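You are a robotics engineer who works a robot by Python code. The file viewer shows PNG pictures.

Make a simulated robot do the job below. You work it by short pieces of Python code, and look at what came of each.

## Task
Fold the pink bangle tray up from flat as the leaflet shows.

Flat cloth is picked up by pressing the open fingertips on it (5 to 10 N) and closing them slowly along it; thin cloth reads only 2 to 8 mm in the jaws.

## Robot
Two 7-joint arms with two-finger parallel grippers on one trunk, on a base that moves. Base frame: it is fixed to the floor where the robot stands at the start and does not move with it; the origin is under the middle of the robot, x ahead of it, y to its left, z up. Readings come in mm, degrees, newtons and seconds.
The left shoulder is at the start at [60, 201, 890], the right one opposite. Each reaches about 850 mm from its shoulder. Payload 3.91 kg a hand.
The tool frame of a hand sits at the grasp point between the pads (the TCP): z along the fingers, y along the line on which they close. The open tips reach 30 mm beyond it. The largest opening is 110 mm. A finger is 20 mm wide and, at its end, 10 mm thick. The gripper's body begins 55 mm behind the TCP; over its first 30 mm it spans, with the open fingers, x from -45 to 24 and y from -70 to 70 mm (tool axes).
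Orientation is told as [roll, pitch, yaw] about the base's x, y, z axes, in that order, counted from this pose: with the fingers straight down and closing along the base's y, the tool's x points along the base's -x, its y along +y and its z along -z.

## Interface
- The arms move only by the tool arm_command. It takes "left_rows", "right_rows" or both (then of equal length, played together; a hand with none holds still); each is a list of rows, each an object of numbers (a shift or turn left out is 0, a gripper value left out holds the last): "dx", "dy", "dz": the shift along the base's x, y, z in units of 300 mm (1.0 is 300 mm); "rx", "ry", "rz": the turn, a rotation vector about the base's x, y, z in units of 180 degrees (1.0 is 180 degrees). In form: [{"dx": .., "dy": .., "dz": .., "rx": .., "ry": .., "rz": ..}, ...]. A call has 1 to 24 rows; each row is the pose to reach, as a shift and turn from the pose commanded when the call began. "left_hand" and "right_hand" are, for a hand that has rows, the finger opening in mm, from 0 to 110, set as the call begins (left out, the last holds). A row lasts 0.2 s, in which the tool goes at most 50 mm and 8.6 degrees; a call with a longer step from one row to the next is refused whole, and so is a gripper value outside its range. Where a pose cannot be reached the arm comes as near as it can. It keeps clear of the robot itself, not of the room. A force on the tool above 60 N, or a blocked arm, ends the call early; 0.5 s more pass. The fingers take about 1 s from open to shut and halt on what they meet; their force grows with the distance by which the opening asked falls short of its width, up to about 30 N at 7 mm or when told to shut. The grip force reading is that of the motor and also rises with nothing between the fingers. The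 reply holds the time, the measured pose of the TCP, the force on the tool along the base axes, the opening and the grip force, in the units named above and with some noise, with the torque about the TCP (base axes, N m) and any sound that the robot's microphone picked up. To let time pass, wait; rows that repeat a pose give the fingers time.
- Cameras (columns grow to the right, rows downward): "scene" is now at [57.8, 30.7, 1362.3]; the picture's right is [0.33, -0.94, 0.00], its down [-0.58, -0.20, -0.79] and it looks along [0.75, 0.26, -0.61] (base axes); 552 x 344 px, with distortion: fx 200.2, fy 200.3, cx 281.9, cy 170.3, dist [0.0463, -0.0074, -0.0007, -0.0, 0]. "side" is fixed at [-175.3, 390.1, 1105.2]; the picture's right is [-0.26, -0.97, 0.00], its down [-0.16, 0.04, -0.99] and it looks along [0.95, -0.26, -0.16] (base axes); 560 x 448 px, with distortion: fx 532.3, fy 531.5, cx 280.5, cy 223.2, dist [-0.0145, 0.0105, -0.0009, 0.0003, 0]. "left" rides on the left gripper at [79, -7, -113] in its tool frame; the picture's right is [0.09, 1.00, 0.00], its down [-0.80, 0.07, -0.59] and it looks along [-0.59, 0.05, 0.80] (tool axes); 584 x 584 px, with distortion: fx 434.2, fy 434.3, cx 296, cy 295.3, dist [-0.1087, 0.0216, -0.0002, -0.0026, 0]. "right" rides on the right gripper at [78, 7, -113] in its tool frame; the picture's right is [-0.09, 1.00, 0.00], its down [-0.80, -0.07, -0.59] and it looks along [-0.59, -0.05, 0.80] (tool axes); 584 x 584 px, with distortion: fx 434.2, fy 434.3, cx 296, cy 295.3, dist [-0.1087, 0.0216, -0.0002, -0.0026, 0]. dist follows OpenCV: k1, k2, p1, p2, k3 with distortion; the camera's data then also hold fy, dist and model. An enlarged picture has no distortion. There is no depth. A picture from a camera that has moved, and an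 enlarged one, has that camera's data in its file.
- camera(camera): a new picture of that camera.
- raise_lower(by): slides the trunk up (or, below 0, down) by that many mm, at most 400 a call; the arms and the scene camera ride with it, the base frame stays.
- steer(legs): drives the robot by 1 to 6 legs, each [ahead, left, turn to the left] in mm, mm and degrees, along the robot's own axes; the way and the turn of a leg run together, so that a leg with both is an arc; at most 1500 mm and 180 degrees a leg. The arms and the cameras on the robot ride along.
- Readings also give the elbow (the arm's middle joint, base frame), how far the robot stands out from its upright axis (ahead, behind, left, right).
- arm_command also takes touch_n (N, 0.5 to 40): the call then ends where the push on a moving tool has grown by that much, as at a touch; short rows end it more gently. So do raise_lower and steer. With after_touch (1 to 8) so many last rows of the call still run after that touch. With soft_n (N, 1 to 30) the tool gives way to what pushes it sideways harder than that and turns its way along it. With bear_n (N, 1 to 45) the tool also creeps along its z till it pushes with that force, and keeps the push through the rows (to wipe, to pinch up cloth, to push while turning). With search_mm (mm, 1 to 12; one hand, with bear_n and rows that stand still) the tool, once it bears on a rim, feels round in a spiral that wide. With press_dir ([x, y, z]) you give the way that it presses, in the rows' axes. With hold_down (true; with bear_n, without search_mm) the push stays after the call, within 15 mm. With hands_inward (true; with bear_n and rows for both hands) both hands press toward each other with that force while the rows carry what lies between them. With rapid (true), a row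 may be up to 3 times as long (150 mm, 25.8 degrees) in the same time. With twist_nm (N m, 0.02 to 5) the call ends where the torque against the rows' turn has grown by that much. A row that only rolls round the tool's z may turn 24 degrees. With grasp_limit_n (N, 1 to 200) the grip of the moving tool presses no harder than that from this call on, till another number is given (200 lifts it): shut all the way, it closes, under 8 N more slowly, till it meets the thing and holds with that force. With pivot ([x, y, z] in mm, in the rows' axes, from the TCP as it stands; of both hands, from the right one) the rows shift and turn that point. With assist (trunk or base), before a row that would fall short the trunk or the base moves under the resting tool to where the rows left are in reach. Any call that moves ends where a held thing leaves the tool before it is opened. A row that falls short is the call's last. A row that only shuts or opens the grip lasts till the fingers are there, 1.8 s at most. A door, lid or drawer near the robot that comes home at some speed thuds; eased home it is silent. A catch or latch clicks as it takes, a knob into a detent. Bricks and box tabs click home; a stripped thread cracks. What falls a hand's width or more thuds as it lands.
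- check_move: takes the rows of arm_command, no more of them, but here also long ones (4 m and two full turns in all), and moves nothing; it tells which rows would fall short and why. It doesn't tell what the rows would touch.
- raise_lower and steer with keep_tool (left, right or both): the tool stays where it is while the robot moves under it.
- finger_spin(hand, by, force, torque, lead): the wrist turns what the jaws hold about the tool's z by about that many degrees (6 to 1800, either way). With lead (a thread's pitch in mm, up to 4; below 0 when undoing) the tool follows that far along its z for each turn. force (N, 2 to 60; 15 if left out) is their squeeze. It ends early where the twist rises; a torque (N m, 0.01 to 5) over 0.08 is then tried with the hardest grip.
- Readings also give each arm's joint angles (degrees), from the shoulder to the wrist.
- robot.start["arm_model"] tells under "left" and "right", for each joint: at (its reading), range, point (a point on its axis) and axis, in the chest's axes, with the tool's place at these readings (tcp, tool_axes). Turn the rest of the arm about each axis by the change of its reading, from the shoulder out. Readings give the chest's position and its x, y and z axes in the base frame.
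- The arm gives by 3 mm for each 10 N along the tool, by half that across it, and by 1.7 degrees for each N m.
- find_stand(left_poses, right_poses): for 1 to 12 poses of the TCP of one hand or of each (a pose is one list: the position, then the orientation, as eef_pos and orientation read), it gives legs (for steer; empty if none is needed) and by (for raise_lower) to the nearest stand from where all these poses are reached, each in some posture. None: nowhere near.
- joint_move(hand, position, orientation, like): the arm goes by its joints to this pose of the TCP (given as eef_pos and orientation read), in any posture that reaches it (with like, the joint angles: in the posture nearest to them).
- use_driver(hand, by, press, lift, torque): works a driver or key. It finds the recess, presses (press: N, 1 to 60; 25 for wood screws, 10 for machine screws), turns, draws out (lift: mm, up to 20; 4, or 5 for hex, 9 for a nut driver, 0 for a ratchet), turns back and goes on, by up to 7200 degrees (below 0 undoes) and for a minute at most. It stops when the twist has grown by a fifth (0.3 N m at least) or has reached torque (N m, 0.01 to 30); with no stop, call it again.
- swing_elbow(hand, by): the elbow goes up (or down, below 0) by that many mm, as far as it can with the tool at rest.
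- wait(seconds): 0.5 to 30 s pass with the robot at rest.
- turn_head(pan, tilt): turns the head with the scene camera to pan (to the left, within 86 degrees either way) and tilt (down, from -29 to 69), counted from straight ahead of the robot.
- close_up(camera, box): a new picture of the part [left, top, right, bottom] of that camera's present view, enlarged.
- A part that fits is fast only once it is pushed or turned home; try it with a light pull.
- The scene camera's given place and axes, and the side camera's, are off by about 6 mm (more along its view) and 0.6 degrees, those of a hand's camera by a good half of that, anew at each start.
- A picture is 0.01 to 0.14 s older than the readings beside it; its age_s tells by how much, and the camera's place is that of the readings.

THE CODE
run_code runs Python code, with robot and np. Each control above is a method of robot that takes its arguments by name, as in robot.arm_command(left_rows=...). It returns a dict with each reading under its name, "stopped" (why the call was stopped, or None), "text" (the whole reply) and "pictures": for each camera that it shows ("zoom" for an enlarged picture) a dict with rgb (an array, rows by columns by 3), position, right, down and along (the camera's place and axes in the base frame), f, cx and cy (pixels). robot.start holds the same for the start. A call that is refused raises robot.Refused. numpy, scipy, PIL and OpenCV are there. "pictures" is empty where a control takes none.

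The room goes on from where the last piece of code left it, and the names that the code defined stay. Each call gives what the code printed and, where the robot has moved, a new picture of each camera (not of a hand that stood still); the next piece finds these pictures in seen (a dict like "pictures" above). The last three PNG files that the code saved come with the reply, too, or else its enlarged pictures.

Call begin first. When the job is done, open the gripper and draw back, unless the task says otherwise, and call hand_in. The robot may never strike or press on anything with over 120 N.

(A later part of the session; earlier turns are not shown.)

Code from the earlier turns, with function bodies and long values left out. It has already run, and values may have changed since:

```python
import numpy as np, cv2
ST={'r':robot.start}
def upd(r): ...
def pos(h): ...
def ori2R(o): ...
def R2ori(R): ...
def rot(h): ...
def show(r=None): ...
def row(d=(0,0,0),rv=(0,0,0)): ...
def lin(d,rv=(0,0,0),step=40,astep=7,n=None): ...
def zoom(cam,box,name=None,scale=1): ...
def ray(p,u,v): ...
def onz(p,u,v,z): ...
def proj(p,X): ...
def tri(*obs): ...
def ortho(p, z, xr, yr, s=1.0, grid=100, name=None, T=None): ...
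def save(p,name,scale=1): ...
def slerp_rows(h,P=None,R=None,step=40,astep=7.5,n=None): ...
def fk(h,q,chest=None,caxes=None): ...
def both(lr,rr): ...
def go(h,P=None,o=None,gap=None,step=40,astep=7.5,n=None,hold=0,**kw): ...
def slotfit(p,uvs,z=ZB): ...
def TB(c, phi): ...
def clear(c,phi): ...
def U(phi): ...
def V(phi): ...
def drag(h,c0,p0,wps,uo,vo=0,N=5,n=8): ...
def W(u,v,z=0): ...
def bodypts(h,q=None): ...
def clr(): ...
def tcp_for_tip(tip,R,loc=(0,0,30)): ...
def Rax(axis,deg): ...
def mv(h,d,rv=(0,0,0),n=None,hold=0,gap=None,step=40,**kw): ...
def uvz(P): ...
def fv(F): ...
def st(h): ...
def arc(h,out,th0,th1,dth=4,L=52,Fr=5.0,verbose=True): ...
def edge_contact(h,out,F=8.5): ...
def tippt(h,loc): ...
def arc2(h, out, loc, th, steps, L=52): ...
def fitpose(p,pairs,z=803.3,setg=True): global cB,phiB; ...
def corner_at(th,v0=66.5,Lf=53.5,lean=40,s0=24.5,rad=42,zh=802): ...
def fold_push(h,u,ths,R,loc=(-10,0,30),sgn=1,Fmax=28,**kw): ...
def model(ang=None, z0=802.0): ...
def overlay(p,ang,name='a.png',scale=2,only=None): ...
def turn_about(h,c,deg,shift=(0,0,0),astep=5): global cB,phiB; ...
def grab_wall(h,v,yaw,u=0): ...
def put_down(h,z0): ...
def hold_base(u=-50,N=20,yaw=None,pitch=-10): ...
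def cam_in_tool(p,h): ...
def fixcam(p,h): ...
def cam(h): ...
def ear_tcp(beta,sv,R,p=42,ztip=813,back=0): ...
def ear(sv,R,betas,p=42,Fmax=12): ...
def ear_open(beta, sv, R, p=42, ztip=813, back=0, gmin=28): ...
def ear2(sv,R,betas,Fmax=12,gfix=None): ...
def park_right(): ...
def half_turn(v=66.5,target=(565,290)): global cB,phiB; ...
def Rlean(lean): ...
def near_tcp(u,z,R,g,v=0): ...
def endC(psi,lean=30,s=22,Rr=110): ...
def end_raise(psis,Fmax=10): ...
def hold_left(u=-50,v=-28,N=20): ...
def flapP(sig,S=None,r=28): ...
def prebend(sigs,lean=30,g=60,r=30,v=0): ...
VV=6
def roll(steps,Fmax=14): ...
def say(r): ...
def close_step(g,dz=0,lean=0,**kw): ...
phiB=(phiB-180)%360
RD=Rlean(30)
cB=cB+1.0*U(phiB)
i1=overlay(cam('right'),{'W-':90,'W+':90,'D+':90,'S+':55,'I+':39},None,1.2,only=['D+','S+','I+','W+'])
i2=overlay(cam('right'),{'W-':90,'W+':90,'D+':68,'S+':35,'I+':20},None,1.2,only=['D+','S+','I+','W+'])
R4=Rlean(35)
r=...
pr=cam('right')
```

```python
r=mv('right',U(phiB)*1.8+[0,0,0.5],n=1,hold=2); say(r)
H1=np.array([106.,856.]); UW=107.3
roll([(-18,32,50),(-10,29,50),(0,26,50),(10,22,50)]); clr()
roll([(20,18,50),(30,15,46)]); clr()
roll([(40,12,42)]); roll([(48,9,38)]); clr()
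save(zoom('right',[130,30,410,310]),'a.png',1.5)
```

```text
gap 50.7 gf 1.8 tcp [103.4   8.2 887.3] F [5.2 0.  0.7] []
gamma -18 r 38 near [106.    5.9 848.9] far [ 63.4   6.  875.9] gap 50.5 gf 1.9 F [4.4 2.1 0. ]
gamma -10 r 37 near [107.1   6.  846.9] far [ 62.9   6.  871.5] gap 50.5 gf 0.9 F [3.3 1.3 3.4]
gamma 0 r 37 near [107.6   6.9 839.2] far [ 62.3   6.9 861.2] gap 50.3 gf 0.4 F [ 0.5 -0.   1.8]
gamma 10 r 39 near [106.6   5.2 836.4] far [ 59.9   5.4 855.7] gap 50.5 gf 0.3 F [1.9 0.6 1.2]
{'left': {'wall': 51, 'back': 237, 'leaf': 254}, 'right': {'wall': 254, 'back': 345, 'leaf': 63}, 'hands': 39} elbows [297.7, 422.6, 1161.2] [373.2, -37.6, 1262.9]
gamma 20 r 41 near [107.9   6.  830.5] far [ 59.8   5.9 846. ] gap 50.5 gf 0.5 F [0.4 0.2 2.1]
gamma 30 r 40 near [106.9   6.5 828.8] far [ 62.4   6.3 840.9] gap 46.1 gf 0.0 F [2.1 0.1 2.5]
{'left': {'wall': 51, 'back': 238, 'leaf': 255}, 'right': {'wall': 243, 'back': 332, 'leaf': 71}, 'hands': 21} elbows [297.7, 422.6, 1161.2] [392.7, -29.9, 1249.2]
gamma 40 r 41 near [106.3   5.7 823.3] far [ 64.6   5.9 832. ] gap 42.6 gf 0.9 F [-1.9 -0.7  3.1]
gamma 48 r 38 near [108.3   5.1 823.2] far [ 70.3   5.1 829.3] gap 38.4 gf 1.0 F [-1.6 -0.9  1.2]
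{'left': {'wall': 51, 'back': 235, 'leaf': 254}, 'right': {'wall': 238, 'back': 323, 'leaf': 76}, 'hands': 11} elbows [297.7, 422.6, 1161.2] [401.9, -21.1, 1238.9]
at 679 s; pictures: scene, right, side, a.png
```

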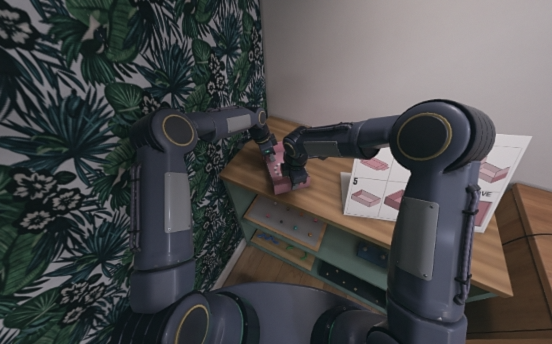

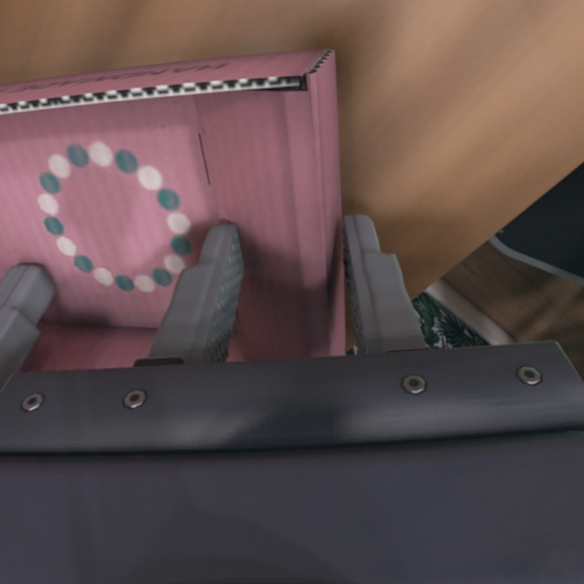

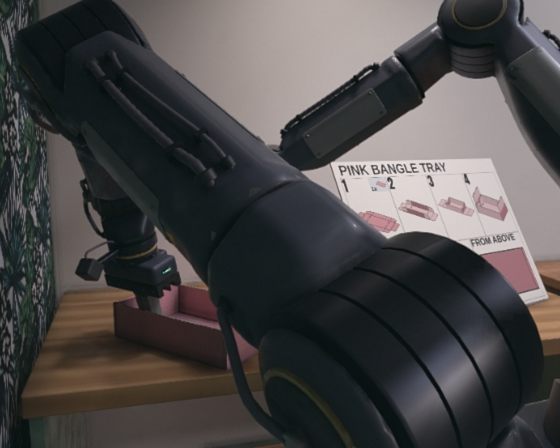

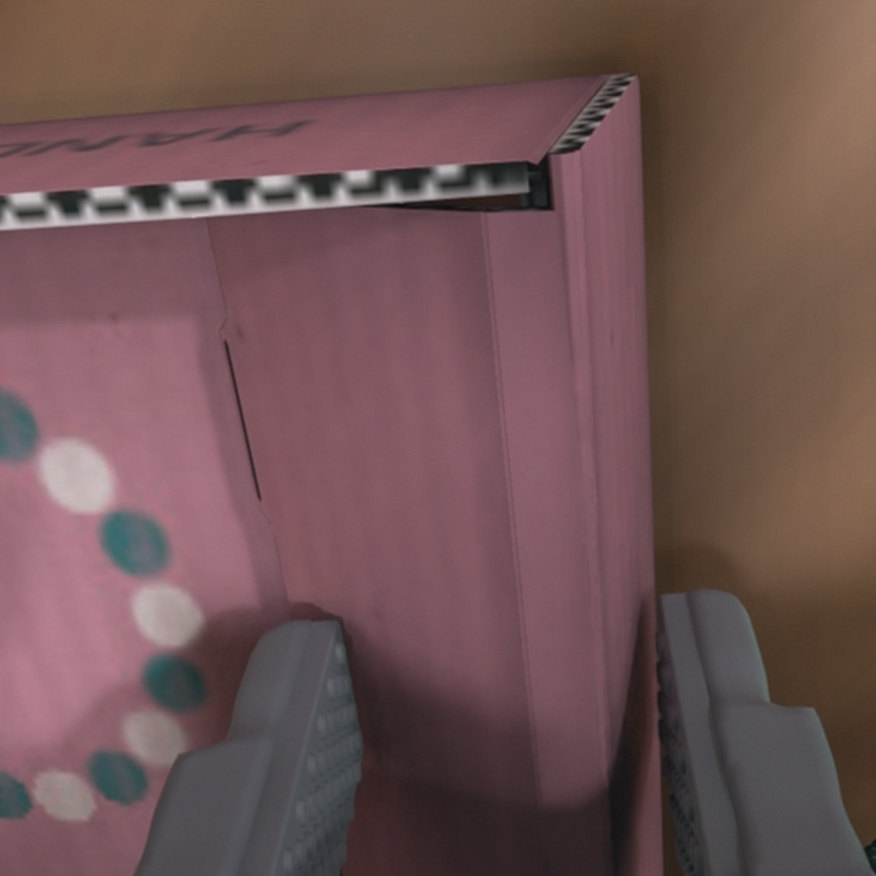

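```python
UW=107.3
R_=Rlean(4)
r=go('right',near_tcp(UW,821,R_,32,VV),R_,step=3,astep=2.5,hold=4,gap=32); say(r)
R0r=Rlean(0)
for z in (817,812,809,806.5):
    r=go('right',near_tcp(UW,z,R0r,ST['r']['right_finger_gap'],VV),R0r,step=3,astep=2,hold=2); say(r)
    if abs(fv(r['right_ft_force'])[2])>7: print('halt'); break
clr()
save(zoom('right',[170,40,410,280]),'a.png',1.6)
```

```text
gap 32.5 gf 1.0 tcp [ 92.4   7.1 852.4] F [-2.4 -0.1  1.2] []
gap 32.4 gf 0.7 tcp [ 91.6   6.1 847.7] F [-2.3  1.1  1. ] []
gap 32.1 gf 0.4 tcp [ 90.2   3.9 840.4] F [ 0.1 -0.5  1.2] []
gap 32.2 gf 0.5 tcp [ 92.4   7.2 839.7] F [-1.9 -1.4  1. ] []
gap 32.6 gf 1.7 tcp [ 90.9   7.3 837.9] F [1.  1.  2.9] []
{'left': {'wall': 50, 'back': 235, 'leaf': 255}, 'right': {'wall': 227, 'back': 305, 'leaf': 91}, 'hands': -7} elbows [297.7, 422.6, 1161.2] [422.4, -0.2, 1208.6]
at 684 s; pictures: scene, right, side, a.png
```

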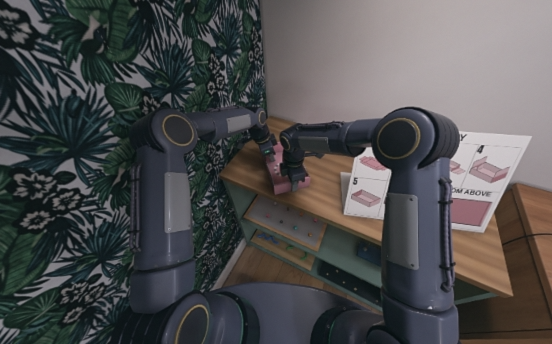

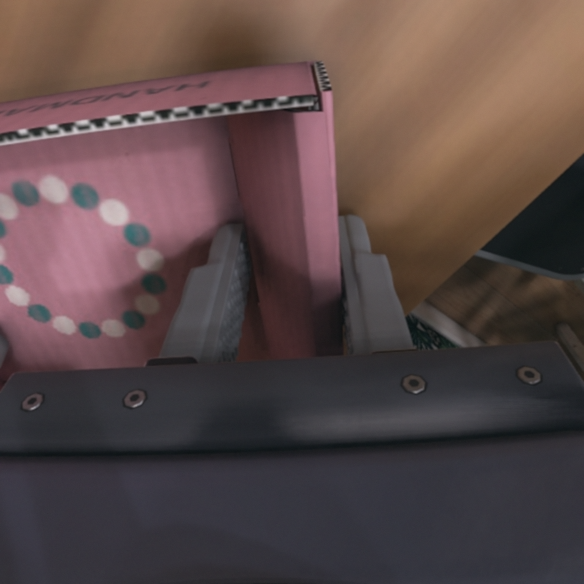

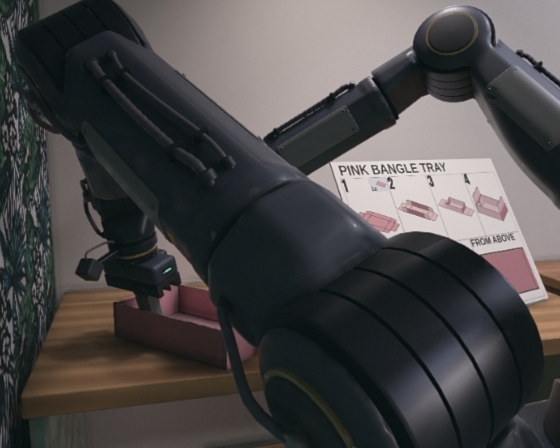

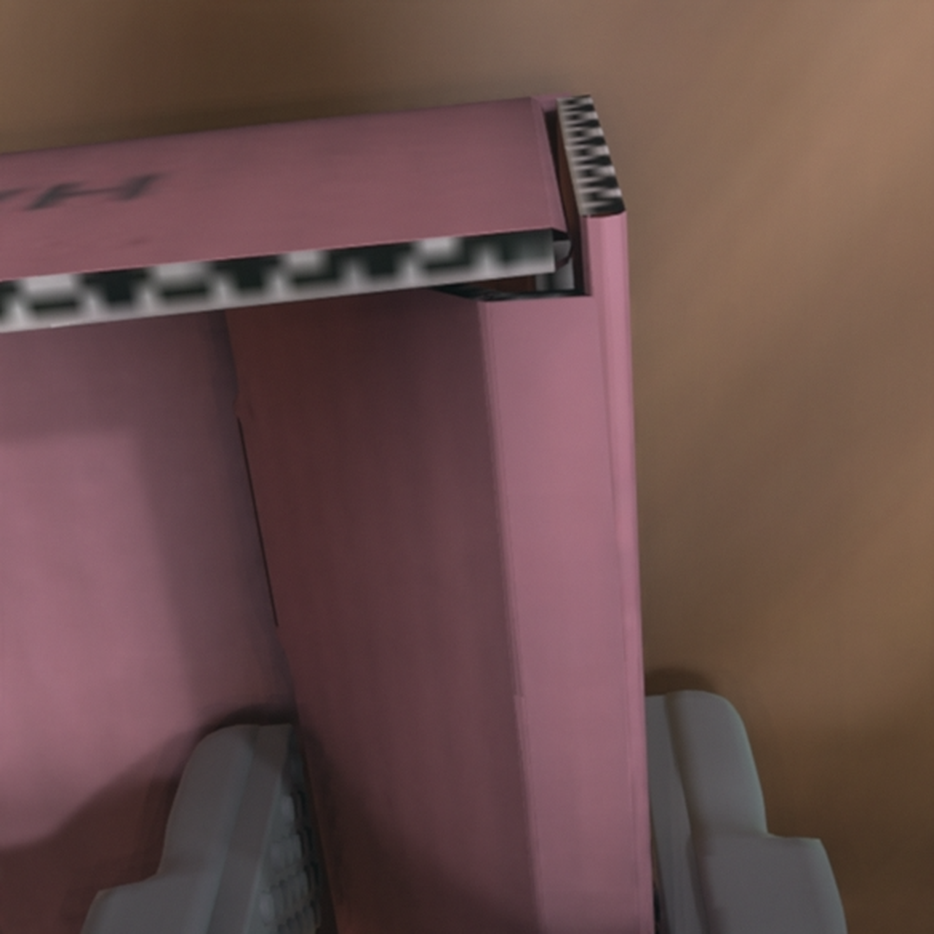

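```python
r=mv('right',-U(phiB)*0.5+[0,0,-1.2],n=1,hold=2); say(r)
r=close_step(27,grasp_limit_n=22)
for g in (22,18,14):
    r=close_step(g)
    F=fv(r['right_ft_force'])
    if r['right_gripper_force']>18 or abs(F[2])>8: print('halt'); break
save(zoom('right',[170,40,410,280]),'a.png',1.6)
```

```text
gap 32.7 gf 2.6 tcp [ 90.8   6.4 837. ] F [2.  1.7 3. ] []
gap 27.9 gf 3.9 tcp [ 93.1   6.4 835.9] F [-1.9  0.2  0.8] []
gap 24.6 gf 11.4 tcp [ 95.5   6.3 837. ] F [-3.6 -1.1  2.8] []
gap 20.7 gf 12.1 tcp [ 96.5   6.  836.9] F [-5.6  0.5  1.9] []
gap 16.1 gf 8.6 tcp [ 98.8   5.4 837.7] F [-3.8  0.1  3.6] []
at 692 s; pictures: scene, right, side, a.png
```

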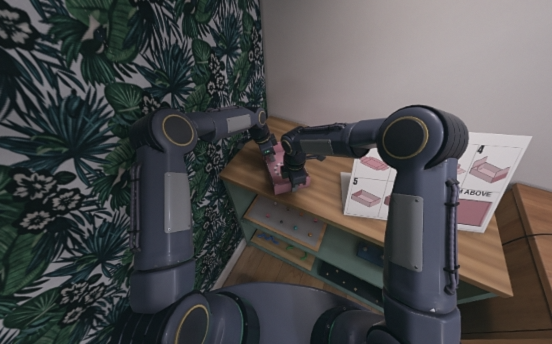

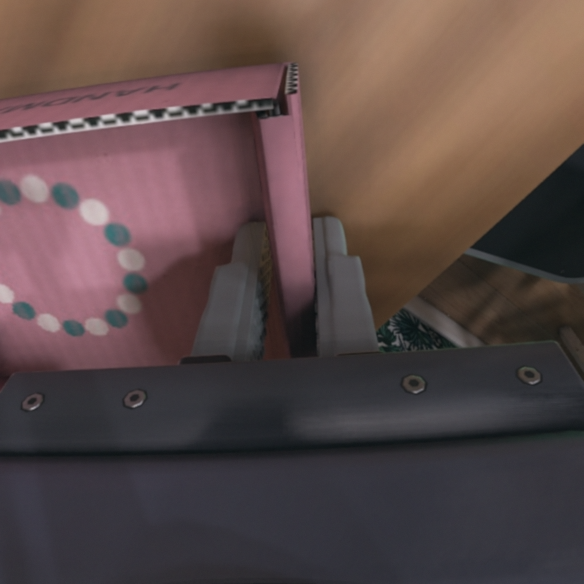

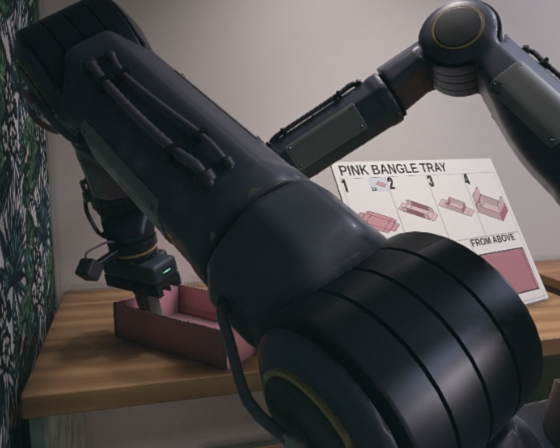

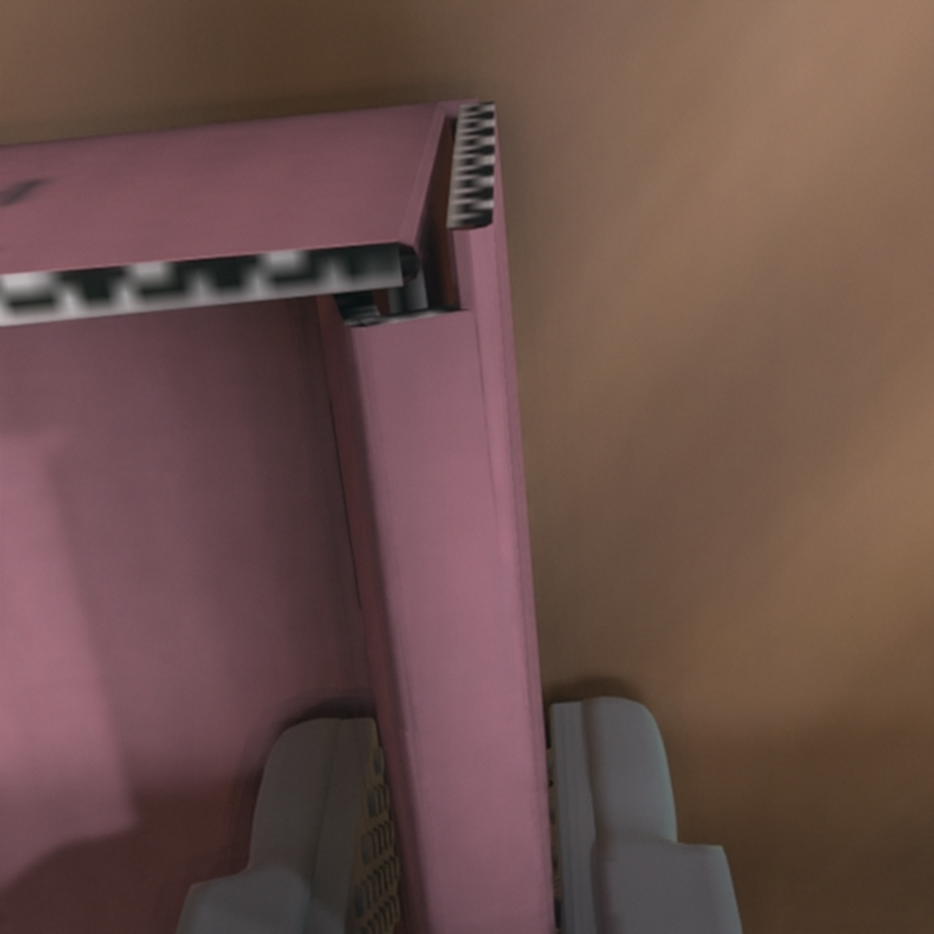

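```python
r=close_step(10)
r=close_step(7)
r=upd(robot.arm_command(right_rows=[row()]*5,right_hand=2)); say(r)
r=upd(robot.arm_command(right_rows=[row(-U(phiB)*1.0)]*6,right_hand=0,grasp_limit_n=5)); say(r)
r=upd(robot.wait(seconds=1)); say(r)
r=upd(robot.arm_command(right_rows=[row(-U(phiB)*1.0)]*2+[row(-U(phiB)*4.0)]*5,right_hand=24,grasp_limit_n=200)); say(r)
save(zoom('right',[170,40,410,280]),'a.png',1.6)
```

```text
gap 11.5 gf 6.9 tcp [101.5   6.5 837.3] F [-3.  -0.4  3.1] []
gap 9.0 gf 10.7 tcp [104.7   7.8 837. ] F [-6.7  1.5  2.5] []
gap 8.9 gf 17.4 tcp [104.8   7.8 837. ] F [-8.6 -0.8  1.4] []
gap 9.4 gf 7.0 tcp [104.8   7.8 836.9] F [-3.5  0.1  1.7] []
gap 9.4 gf 7.5 tcp [104.8   7.8 836.8] F [-3.3 -0.4  3.2] []
gap 24.5 gf 0.1 tcp [101.    5.  835.4] F [0.8 0.6 0.9] ['heard: click, click']
at 702 s; pictures: scene, right, side, a.png
```

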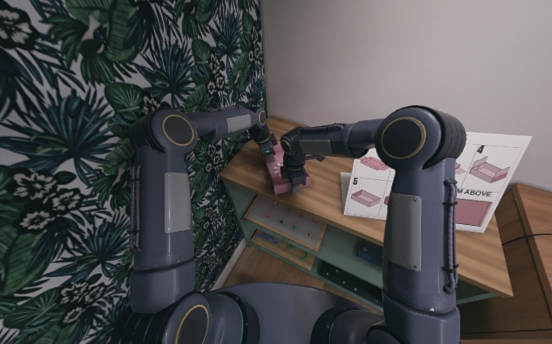

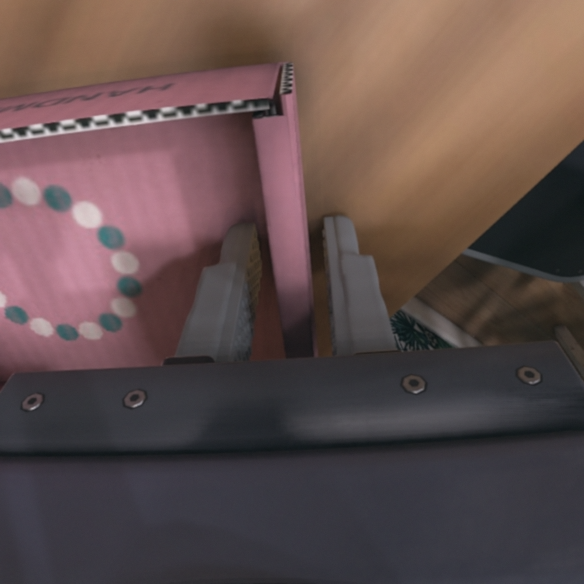

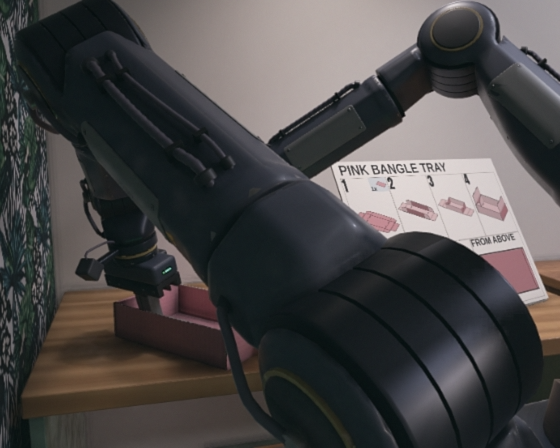

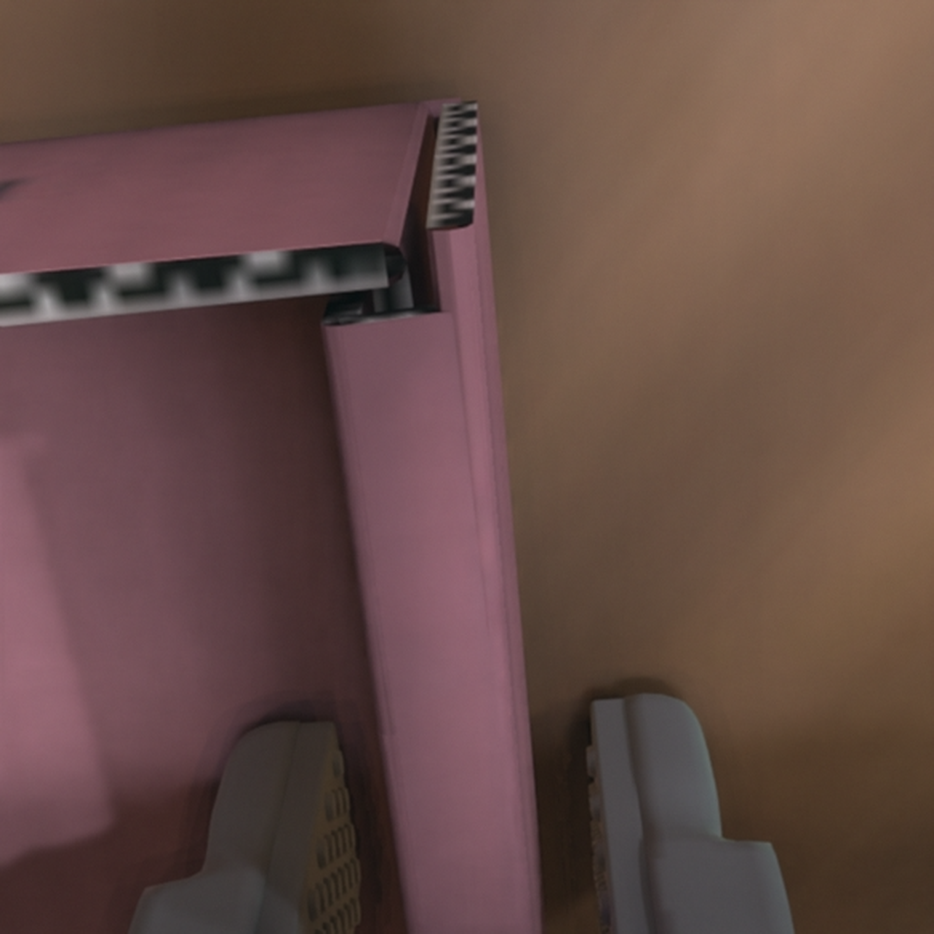

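```python
r=mv('right',U(phiB)*1+[0,0,30],n=4); say(r)
r=mv('right',U(phiB)*1+[0,0,45],n=3); say(r)
r=go('right',pos('right')+U(phiB)*70+[0,0,60],Rlean(10)); clr()
r=go('right',[400,60,1060],[0,-10,80]); r=go('right',[380,-80,1160],[0,-10,30]); clr()
r=mv('left',-V(phiB)*8+[0,0,40],step=15); r=mv('left',U(phiB)*15+[0,0,80],step=30)
r=go('left',W(10,0,1000),[0,0,-10],gap=110)
r=go('left',W(75,0,1040),[0,0,phiB-180]); clr()
pl=cam('left')
save(zoom('left',[150,0,450,330]),'a.png',1.7)
save(zoom('scene',[245,125,335,205]),'b.png',1.8)
save(zoom('side',[90,260,290,390]),'c.png',1.8)
```

```text
gap 24.5 gf 0.0 tcp [101.9   6.5 863.6] F [ 0.3 -0.3  0. ] []
gap 24.5 gf 0.0 tcp [102.2   5.7 910.1] F [ 0.  -0.3 -0.1] []
{'left': {'wall': 51, 'back': 235, 'leaf': 254}, 'right': {'wall': 291, 'back': 380, 'leaf': 90}, 'hands': 106} elbows [293.9, 423.1, 1157.6] [334.3, -105.6, 1296.5]
{'left': {'wall': 50, 'back': 236, 'leaf': 255}, 'right': {'wall': 544, 'back': 479, 'leaf': 285}, 'hands': 279} elbows [293.9, 423.1, 1157.6] [117.3, -283.5, 1275.3]
{'left': {'wall': 171, 'back': 301, 'leaf': 122}, 'right': {'wall': 544, 'back': 478, 'leaf': 284}, 'hands': 215} elbows [232.6, 304.7, 1275.6] [116.0, -283.6, 1273.6]
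at 716 s; pictures: scene, right, left, side, a.png, b.png, c.png
```

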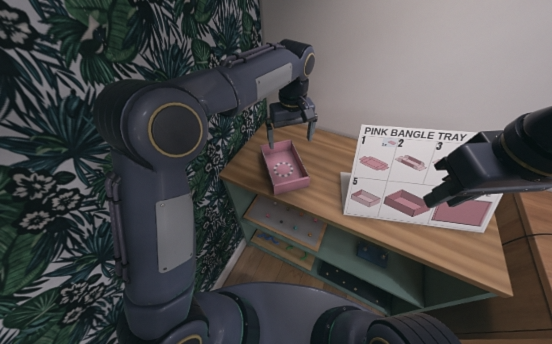

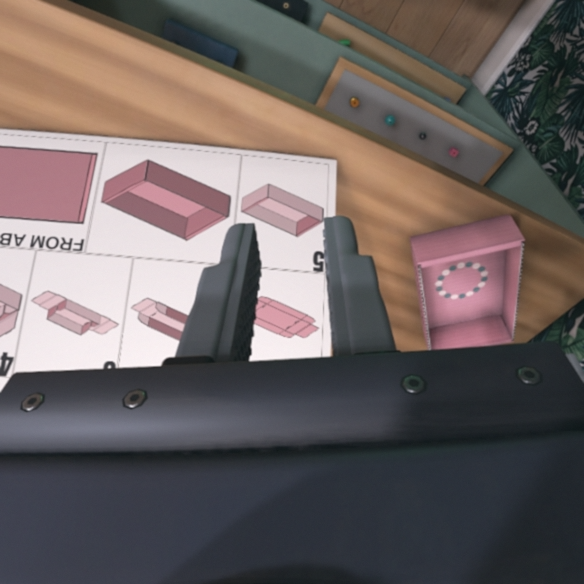

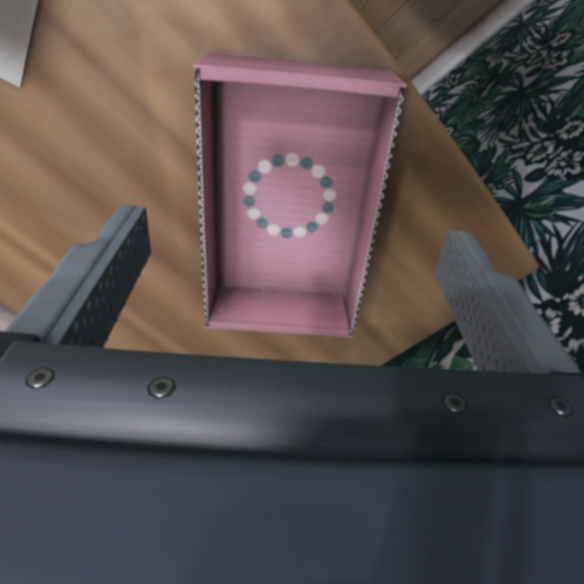

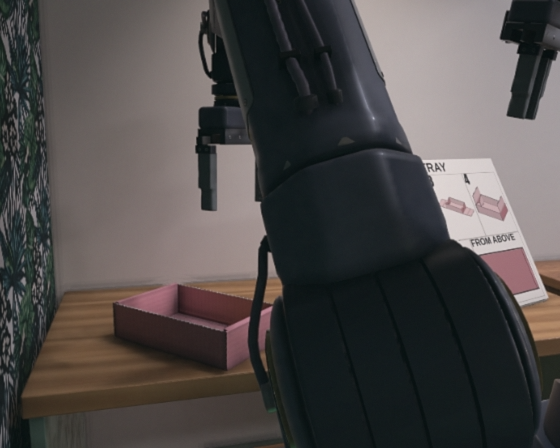

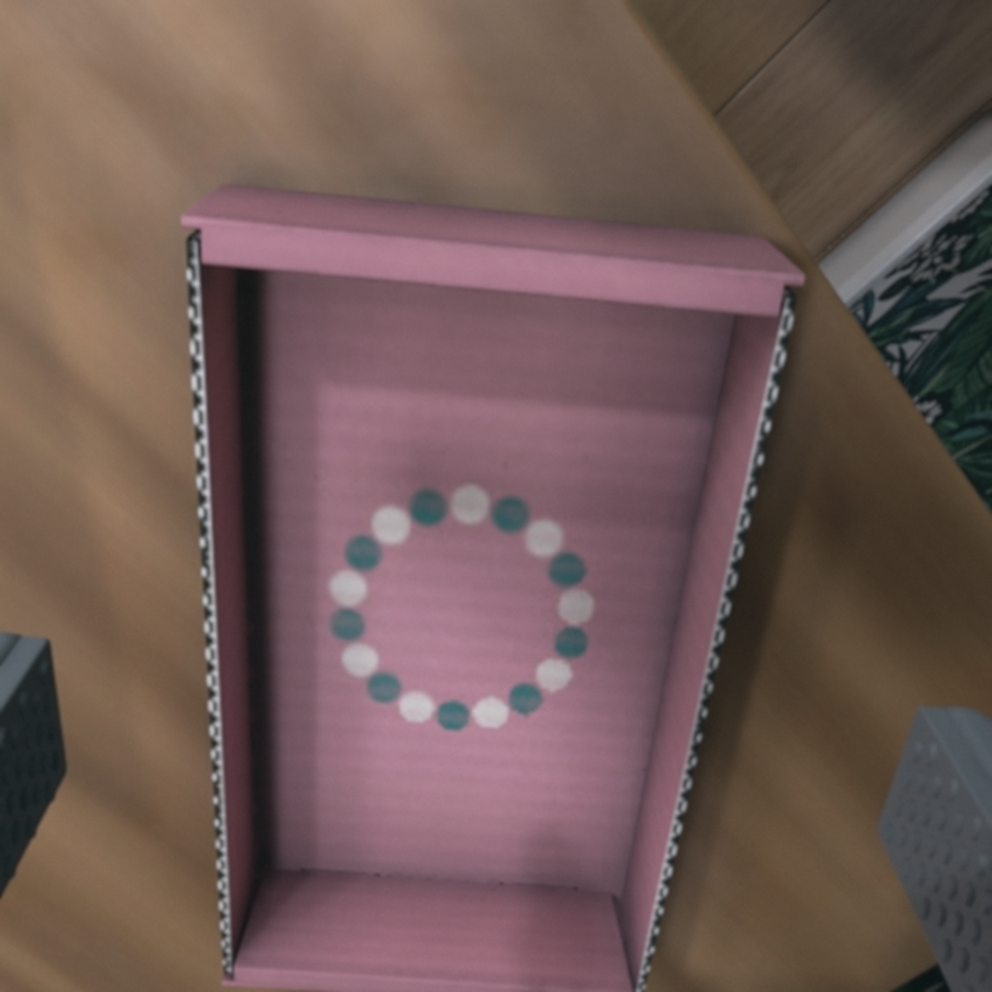

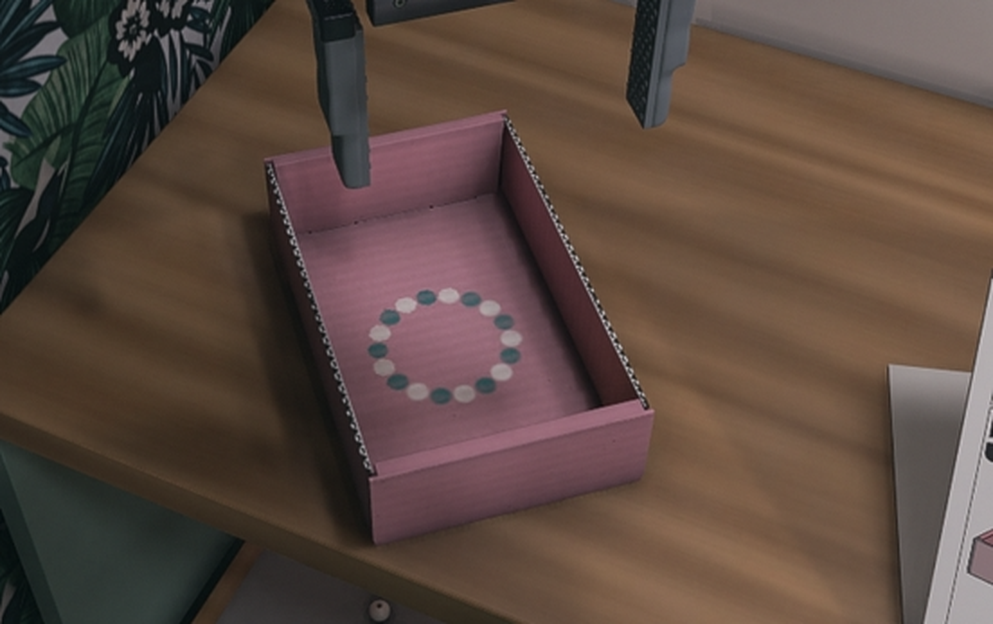

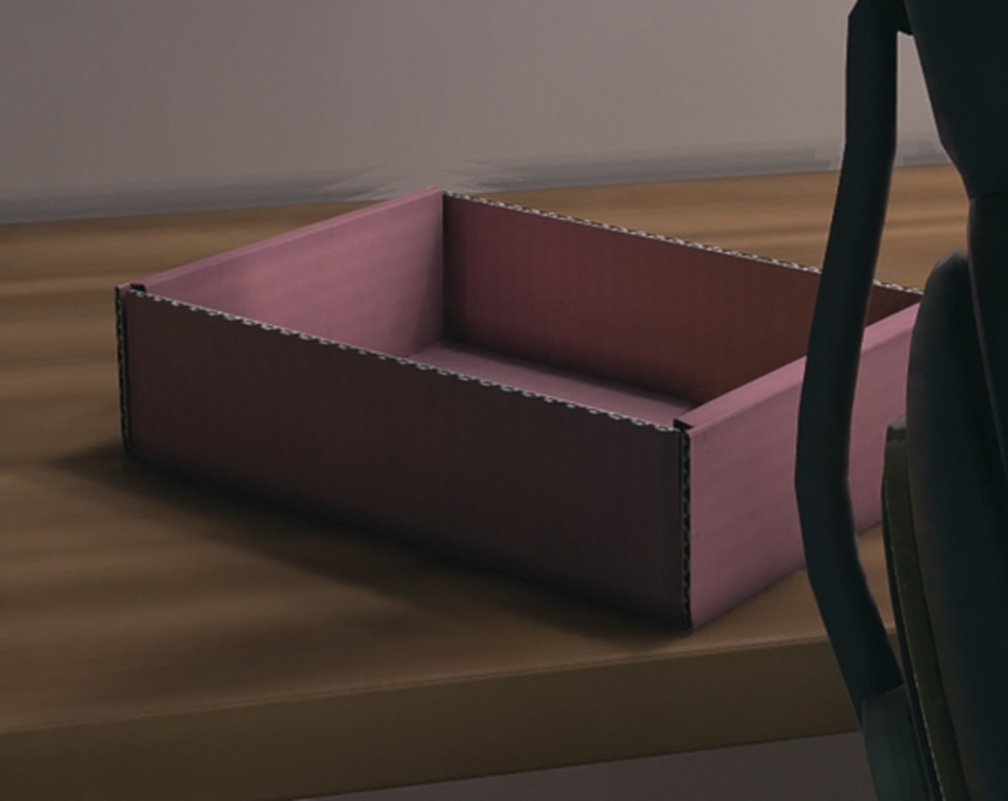

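```python
print(cB,phiB)
from PIL import Image
for c in ['scene','side','left']:
    r=robot.camera(camera=c)
    p=r['pictures'][c]
    im=Image.fromarray(p['rgb']); im=im.resize((im.width*2,im.height*2),Image.LANCZOS); im.save(f'/tmp/now_{c}.png')
print(r['text'])
```

```text
[596.3 302.3   0. ] 221.8663086000612
taken
at 716 s; pictures: now_scene.png, now_side.png, now_left.png
```

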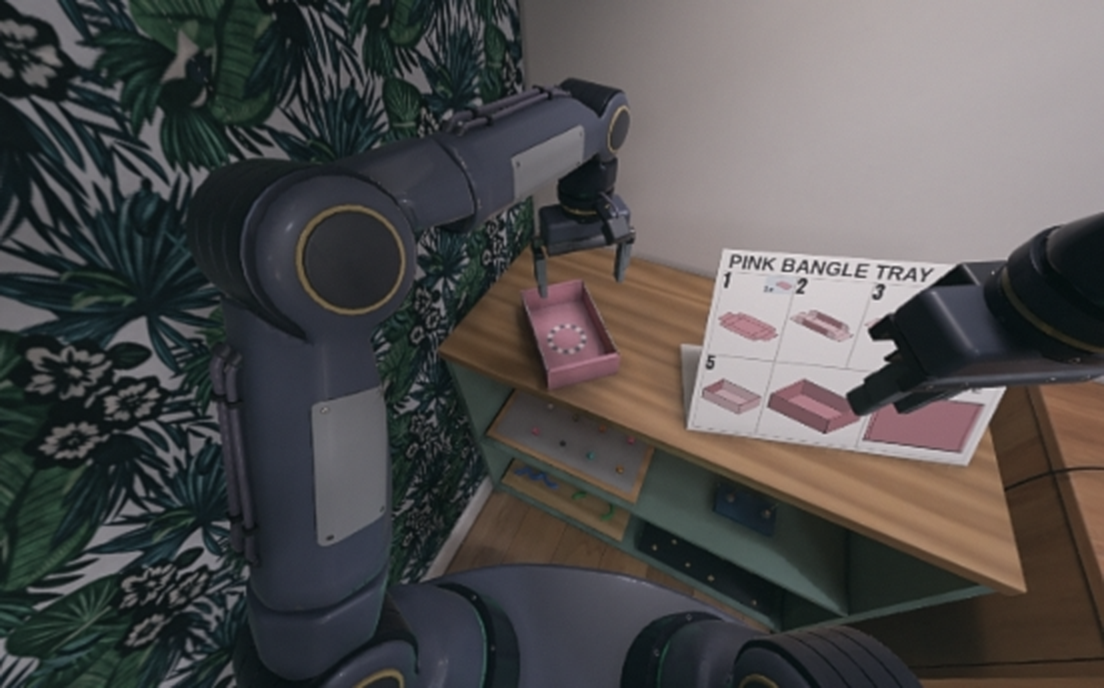

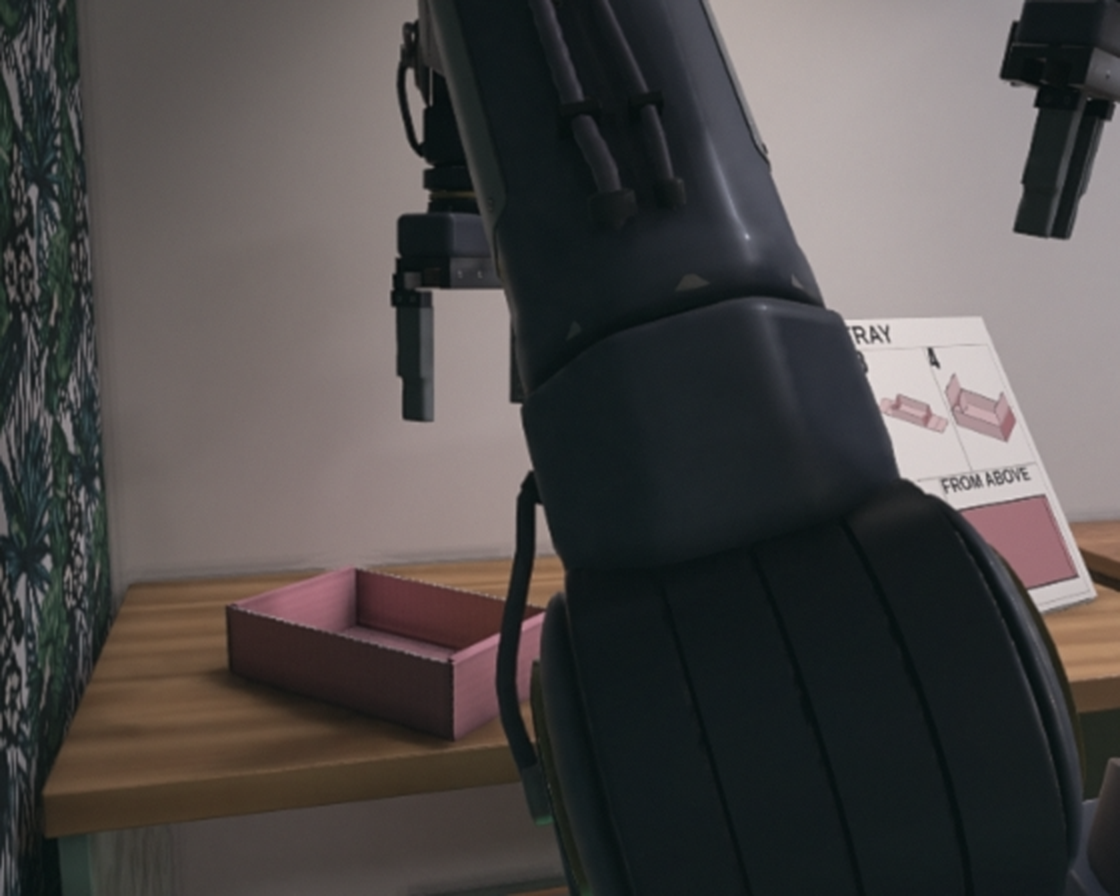

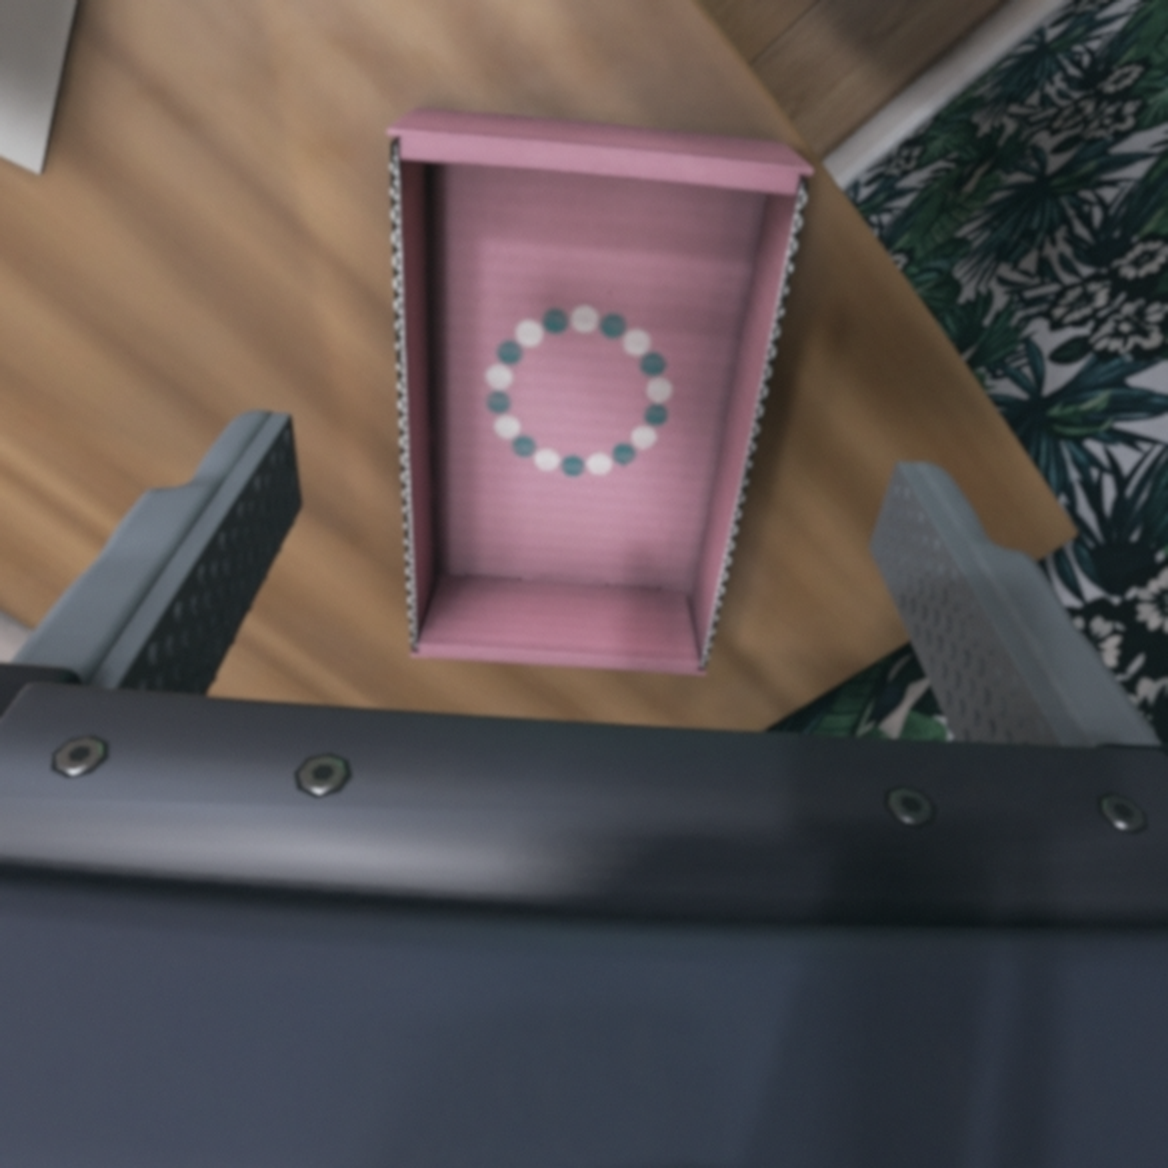

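```python
p=cam('left')
im=cv2.resize(np.ascontiguousarray(p['rgb']),None,fx=2,fy=2,interpolation=cv2.INTER_CUBIC)
for v in (-66.5,66.5):
    Pd=np.array([W(u,v,849) for u in np.linspace(-100,100,20)])
    uv=(proj(p,Pd)+0.5)*2-0.5
    cv2.polylines(im,[np.round(uv*16).astype(np.int32)],False,(0,255,0),1,cv2.LINE_AA,4)
save(im,'/tmp/a.png')
print(ST['r']['text'])
yaw=41.9
P0=W(0,66.5,880)
for tgt in [(720,295),(740,295),(760,295)]:
    c=np.array([tgt[0],tgt[1],0.]); ph=phiB-116
    P1=c+66.5*V(ph)+np.array([0,0,849.])
    r=robot.find_stand(left_poses=[list(W(0,66.5,849))+[0,0,yaw], list(P1)+[0,0,yaw-116], list(P1+[0,0,80])+[0,0,yaw-116]])
    print(tgt,P1.round(),r['text'])
```

```text
t: 715.9
left_eef_pos: [540.7, 251.4, 1040.2]
left_orientation: [0.0, -0.4, 41.8]
left_ft_force: [-0.4, 0.1, 0.0]
left_ft_torque: [-0.03, 0.02, 0.0]
left_finger_gap: 109.3
left_gripper_force: 0.0
left_joint angles: [-33.9, 40.8, -8.4, 64.1, -12.6, 84.5, 51.2]
left_elbow: [232.6, 304.7, 1275.6]
right_eef_pos: [383.7, -79.7, 1160.7]
right_orientation: [0.3, -10.2, 29.8]
right_ft_force: [0.2, -0.3, -0.4]
right_ft_torque: [-0.03, 0.01, -0.02]
right_finger_gap: 24.5
right_gripper_force: 0.1
right_joint angles: [-13.3, -22.4, 9.3, 102.7, -17.0, 96.4, 8.1]
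right_elbow: [116.0, -283.6, 1273.6]
left joints allow a turn about the tool's z of: [240.0, -150.0]
trunk travel left (down, up): [-436.0, 154.0]
robot x, y, heading: [61.6, 54.5, 20.0]
stands out: [567.0, 287.0, 297.0, 409.0]
chest position: [64.2, 55.7, 991.9]
chest axes: [[0.9393, 0.3432, -0.0012], [-0.3432, 0.9393, 0.0007], [0.0014, -0.0003, 1.0]]
head pan, tilt: [4.9, 50.0]
(720, 295) [656. 277. 849.] legs: [[75.0, -75.0, 0.0]]
by: 100.0
(740, 295) [676. 277. 849.] legs: [[75.0, 0.0, 0.0], [0.0, 0.0, -15.0]]
by: 0.0
(760, 295) [696. 277. 849.] legs: [[75.0, -75.0, 0.0], [0.0, 0.0, -15.0]]
by: 0.0
at 716 s; pictures: scene, side, a.png
```

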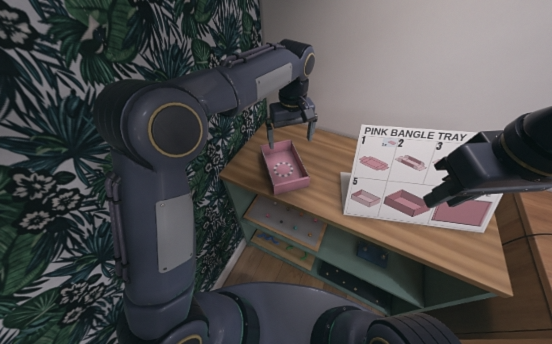

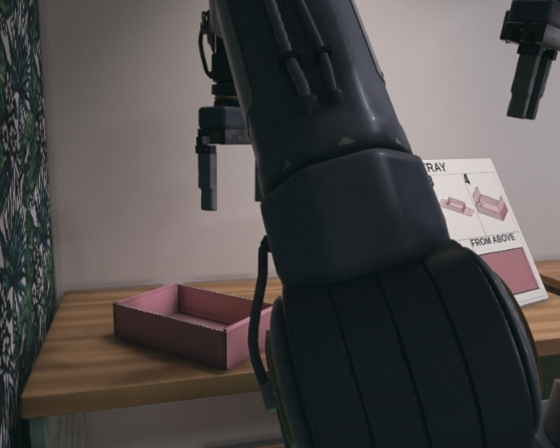

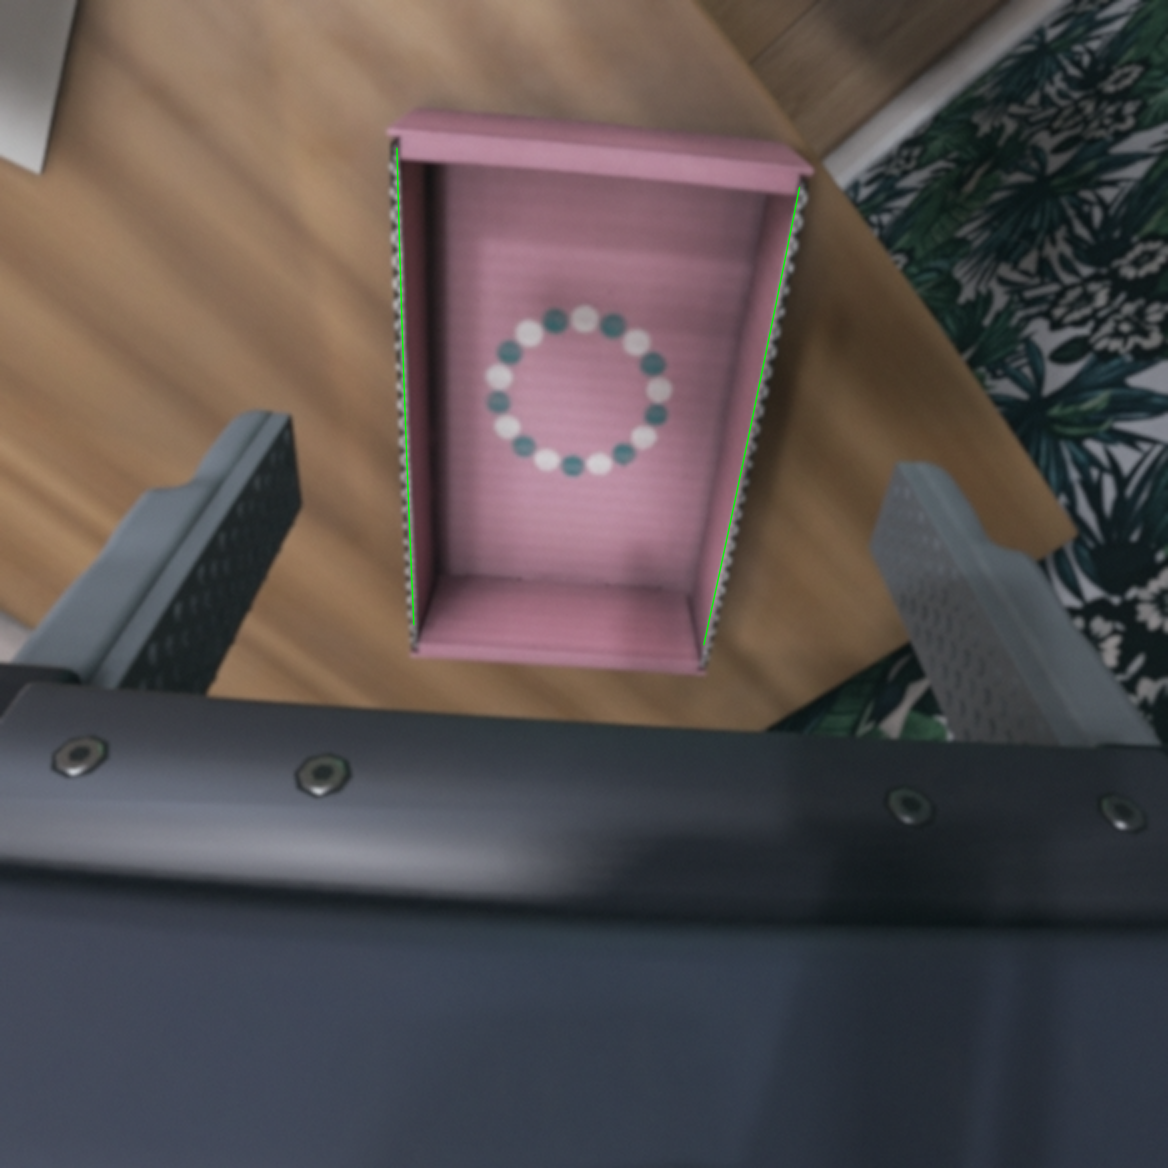

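```python
r=upd(robot.steer(legs=[[46,-16,0],[0,0,-15]],keep_tool='left'))
print(r['text']); clr()
p=cam('left')
im=cv2.resize(np.ascontiguousarray(p['rgb']),None,fx=2,fy=2,interpolation=cv2.INTER_CUBIC)
for v in (-66.5,66.5):
    Pd=np.array([W(u,v,849) for u in np.linspace(-100,100,20)])
    uv=(proj(p,Pd)+0.5)*2-0.5
    cv2.polylines(im,[np.round(uv*16).astype(np.int32)],False,(0,255,0),1,cv2.LINE_AA,4)
save(im,'/tmp/a.png')
c=np.array([760,295,0.]); ph=phiB-116
P1=c+66.5*V(ph)+np.array([0,0,849.])
r=robot.find_stand(left_poses=[list(W(0,66.5,849))+[0,0,yaw], list(P1)+[0,0,yaw-116], list(P1+[0,0,80])+[0,0,yaw-116]])
print(r['text'])
```

```text
t: 719.8
left_eef_pos: [541.7, 248.3, 1041.5]
left_orientation: [-0.1, -0.1, 41.2]
left_ft_force: [-0.2, 0.4, -0.1]
left_ft_torque: [-0.02, -0.02, 0.05]
left_finger_gap: 109.3
left_gripper_force: 0.0
left_joint angles: [-29.8, 18.9, -14.7, 89.6, -14.9, 77.9, 56.0]
left_elbow: [245.9, 329.8, 1307.6]
right_eef_pos: [386.2, -160.1, 1161.4]
right_orientation: [0.3, -10.1, 14.3]
right_ft_force: [0.2, -0.2, -0.2]
right_ft_torque: [-0.03, 0.0, 0.0]
right_finger_gap: 24.5
right_gripper_force: 0.0
right_joint angles: [-13.3, -22.4, 9.3, 102.7, -17.0, 96.3, 8.1]
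right_elbow: [71.4, -282.1, 1276.3]
trunk travel left (down, up): [-436.0, 154.0]
robot x, y, heading: [113.7, 56.8, 5.0]
stands out: [497.0, 287.0, 326.0, 408.0]
chest position: [112.4, 55.6, 991.2]
chest axes: [[0.9968, 0.08, -0.0009], [-0.08, 0.9968, 0.0003], [0.0009, -0.0002, 1.0]]
head pan, tilt: [4.9, 50.0]
{'left': {'wall': 146, 'back': 301, 'leaf': 117}, 'right': {'wall': 618, 'back': 490, 'leaf': 312}, 'hands': 273} elbows [245.9, 329.8, 1307.6] [71.4, -282.1, 1276.3]
legs: [[0.0, 0.0, -15.0]]
by: 0.0
at 720 s; pictures: scene, right, left, side, a.png
```

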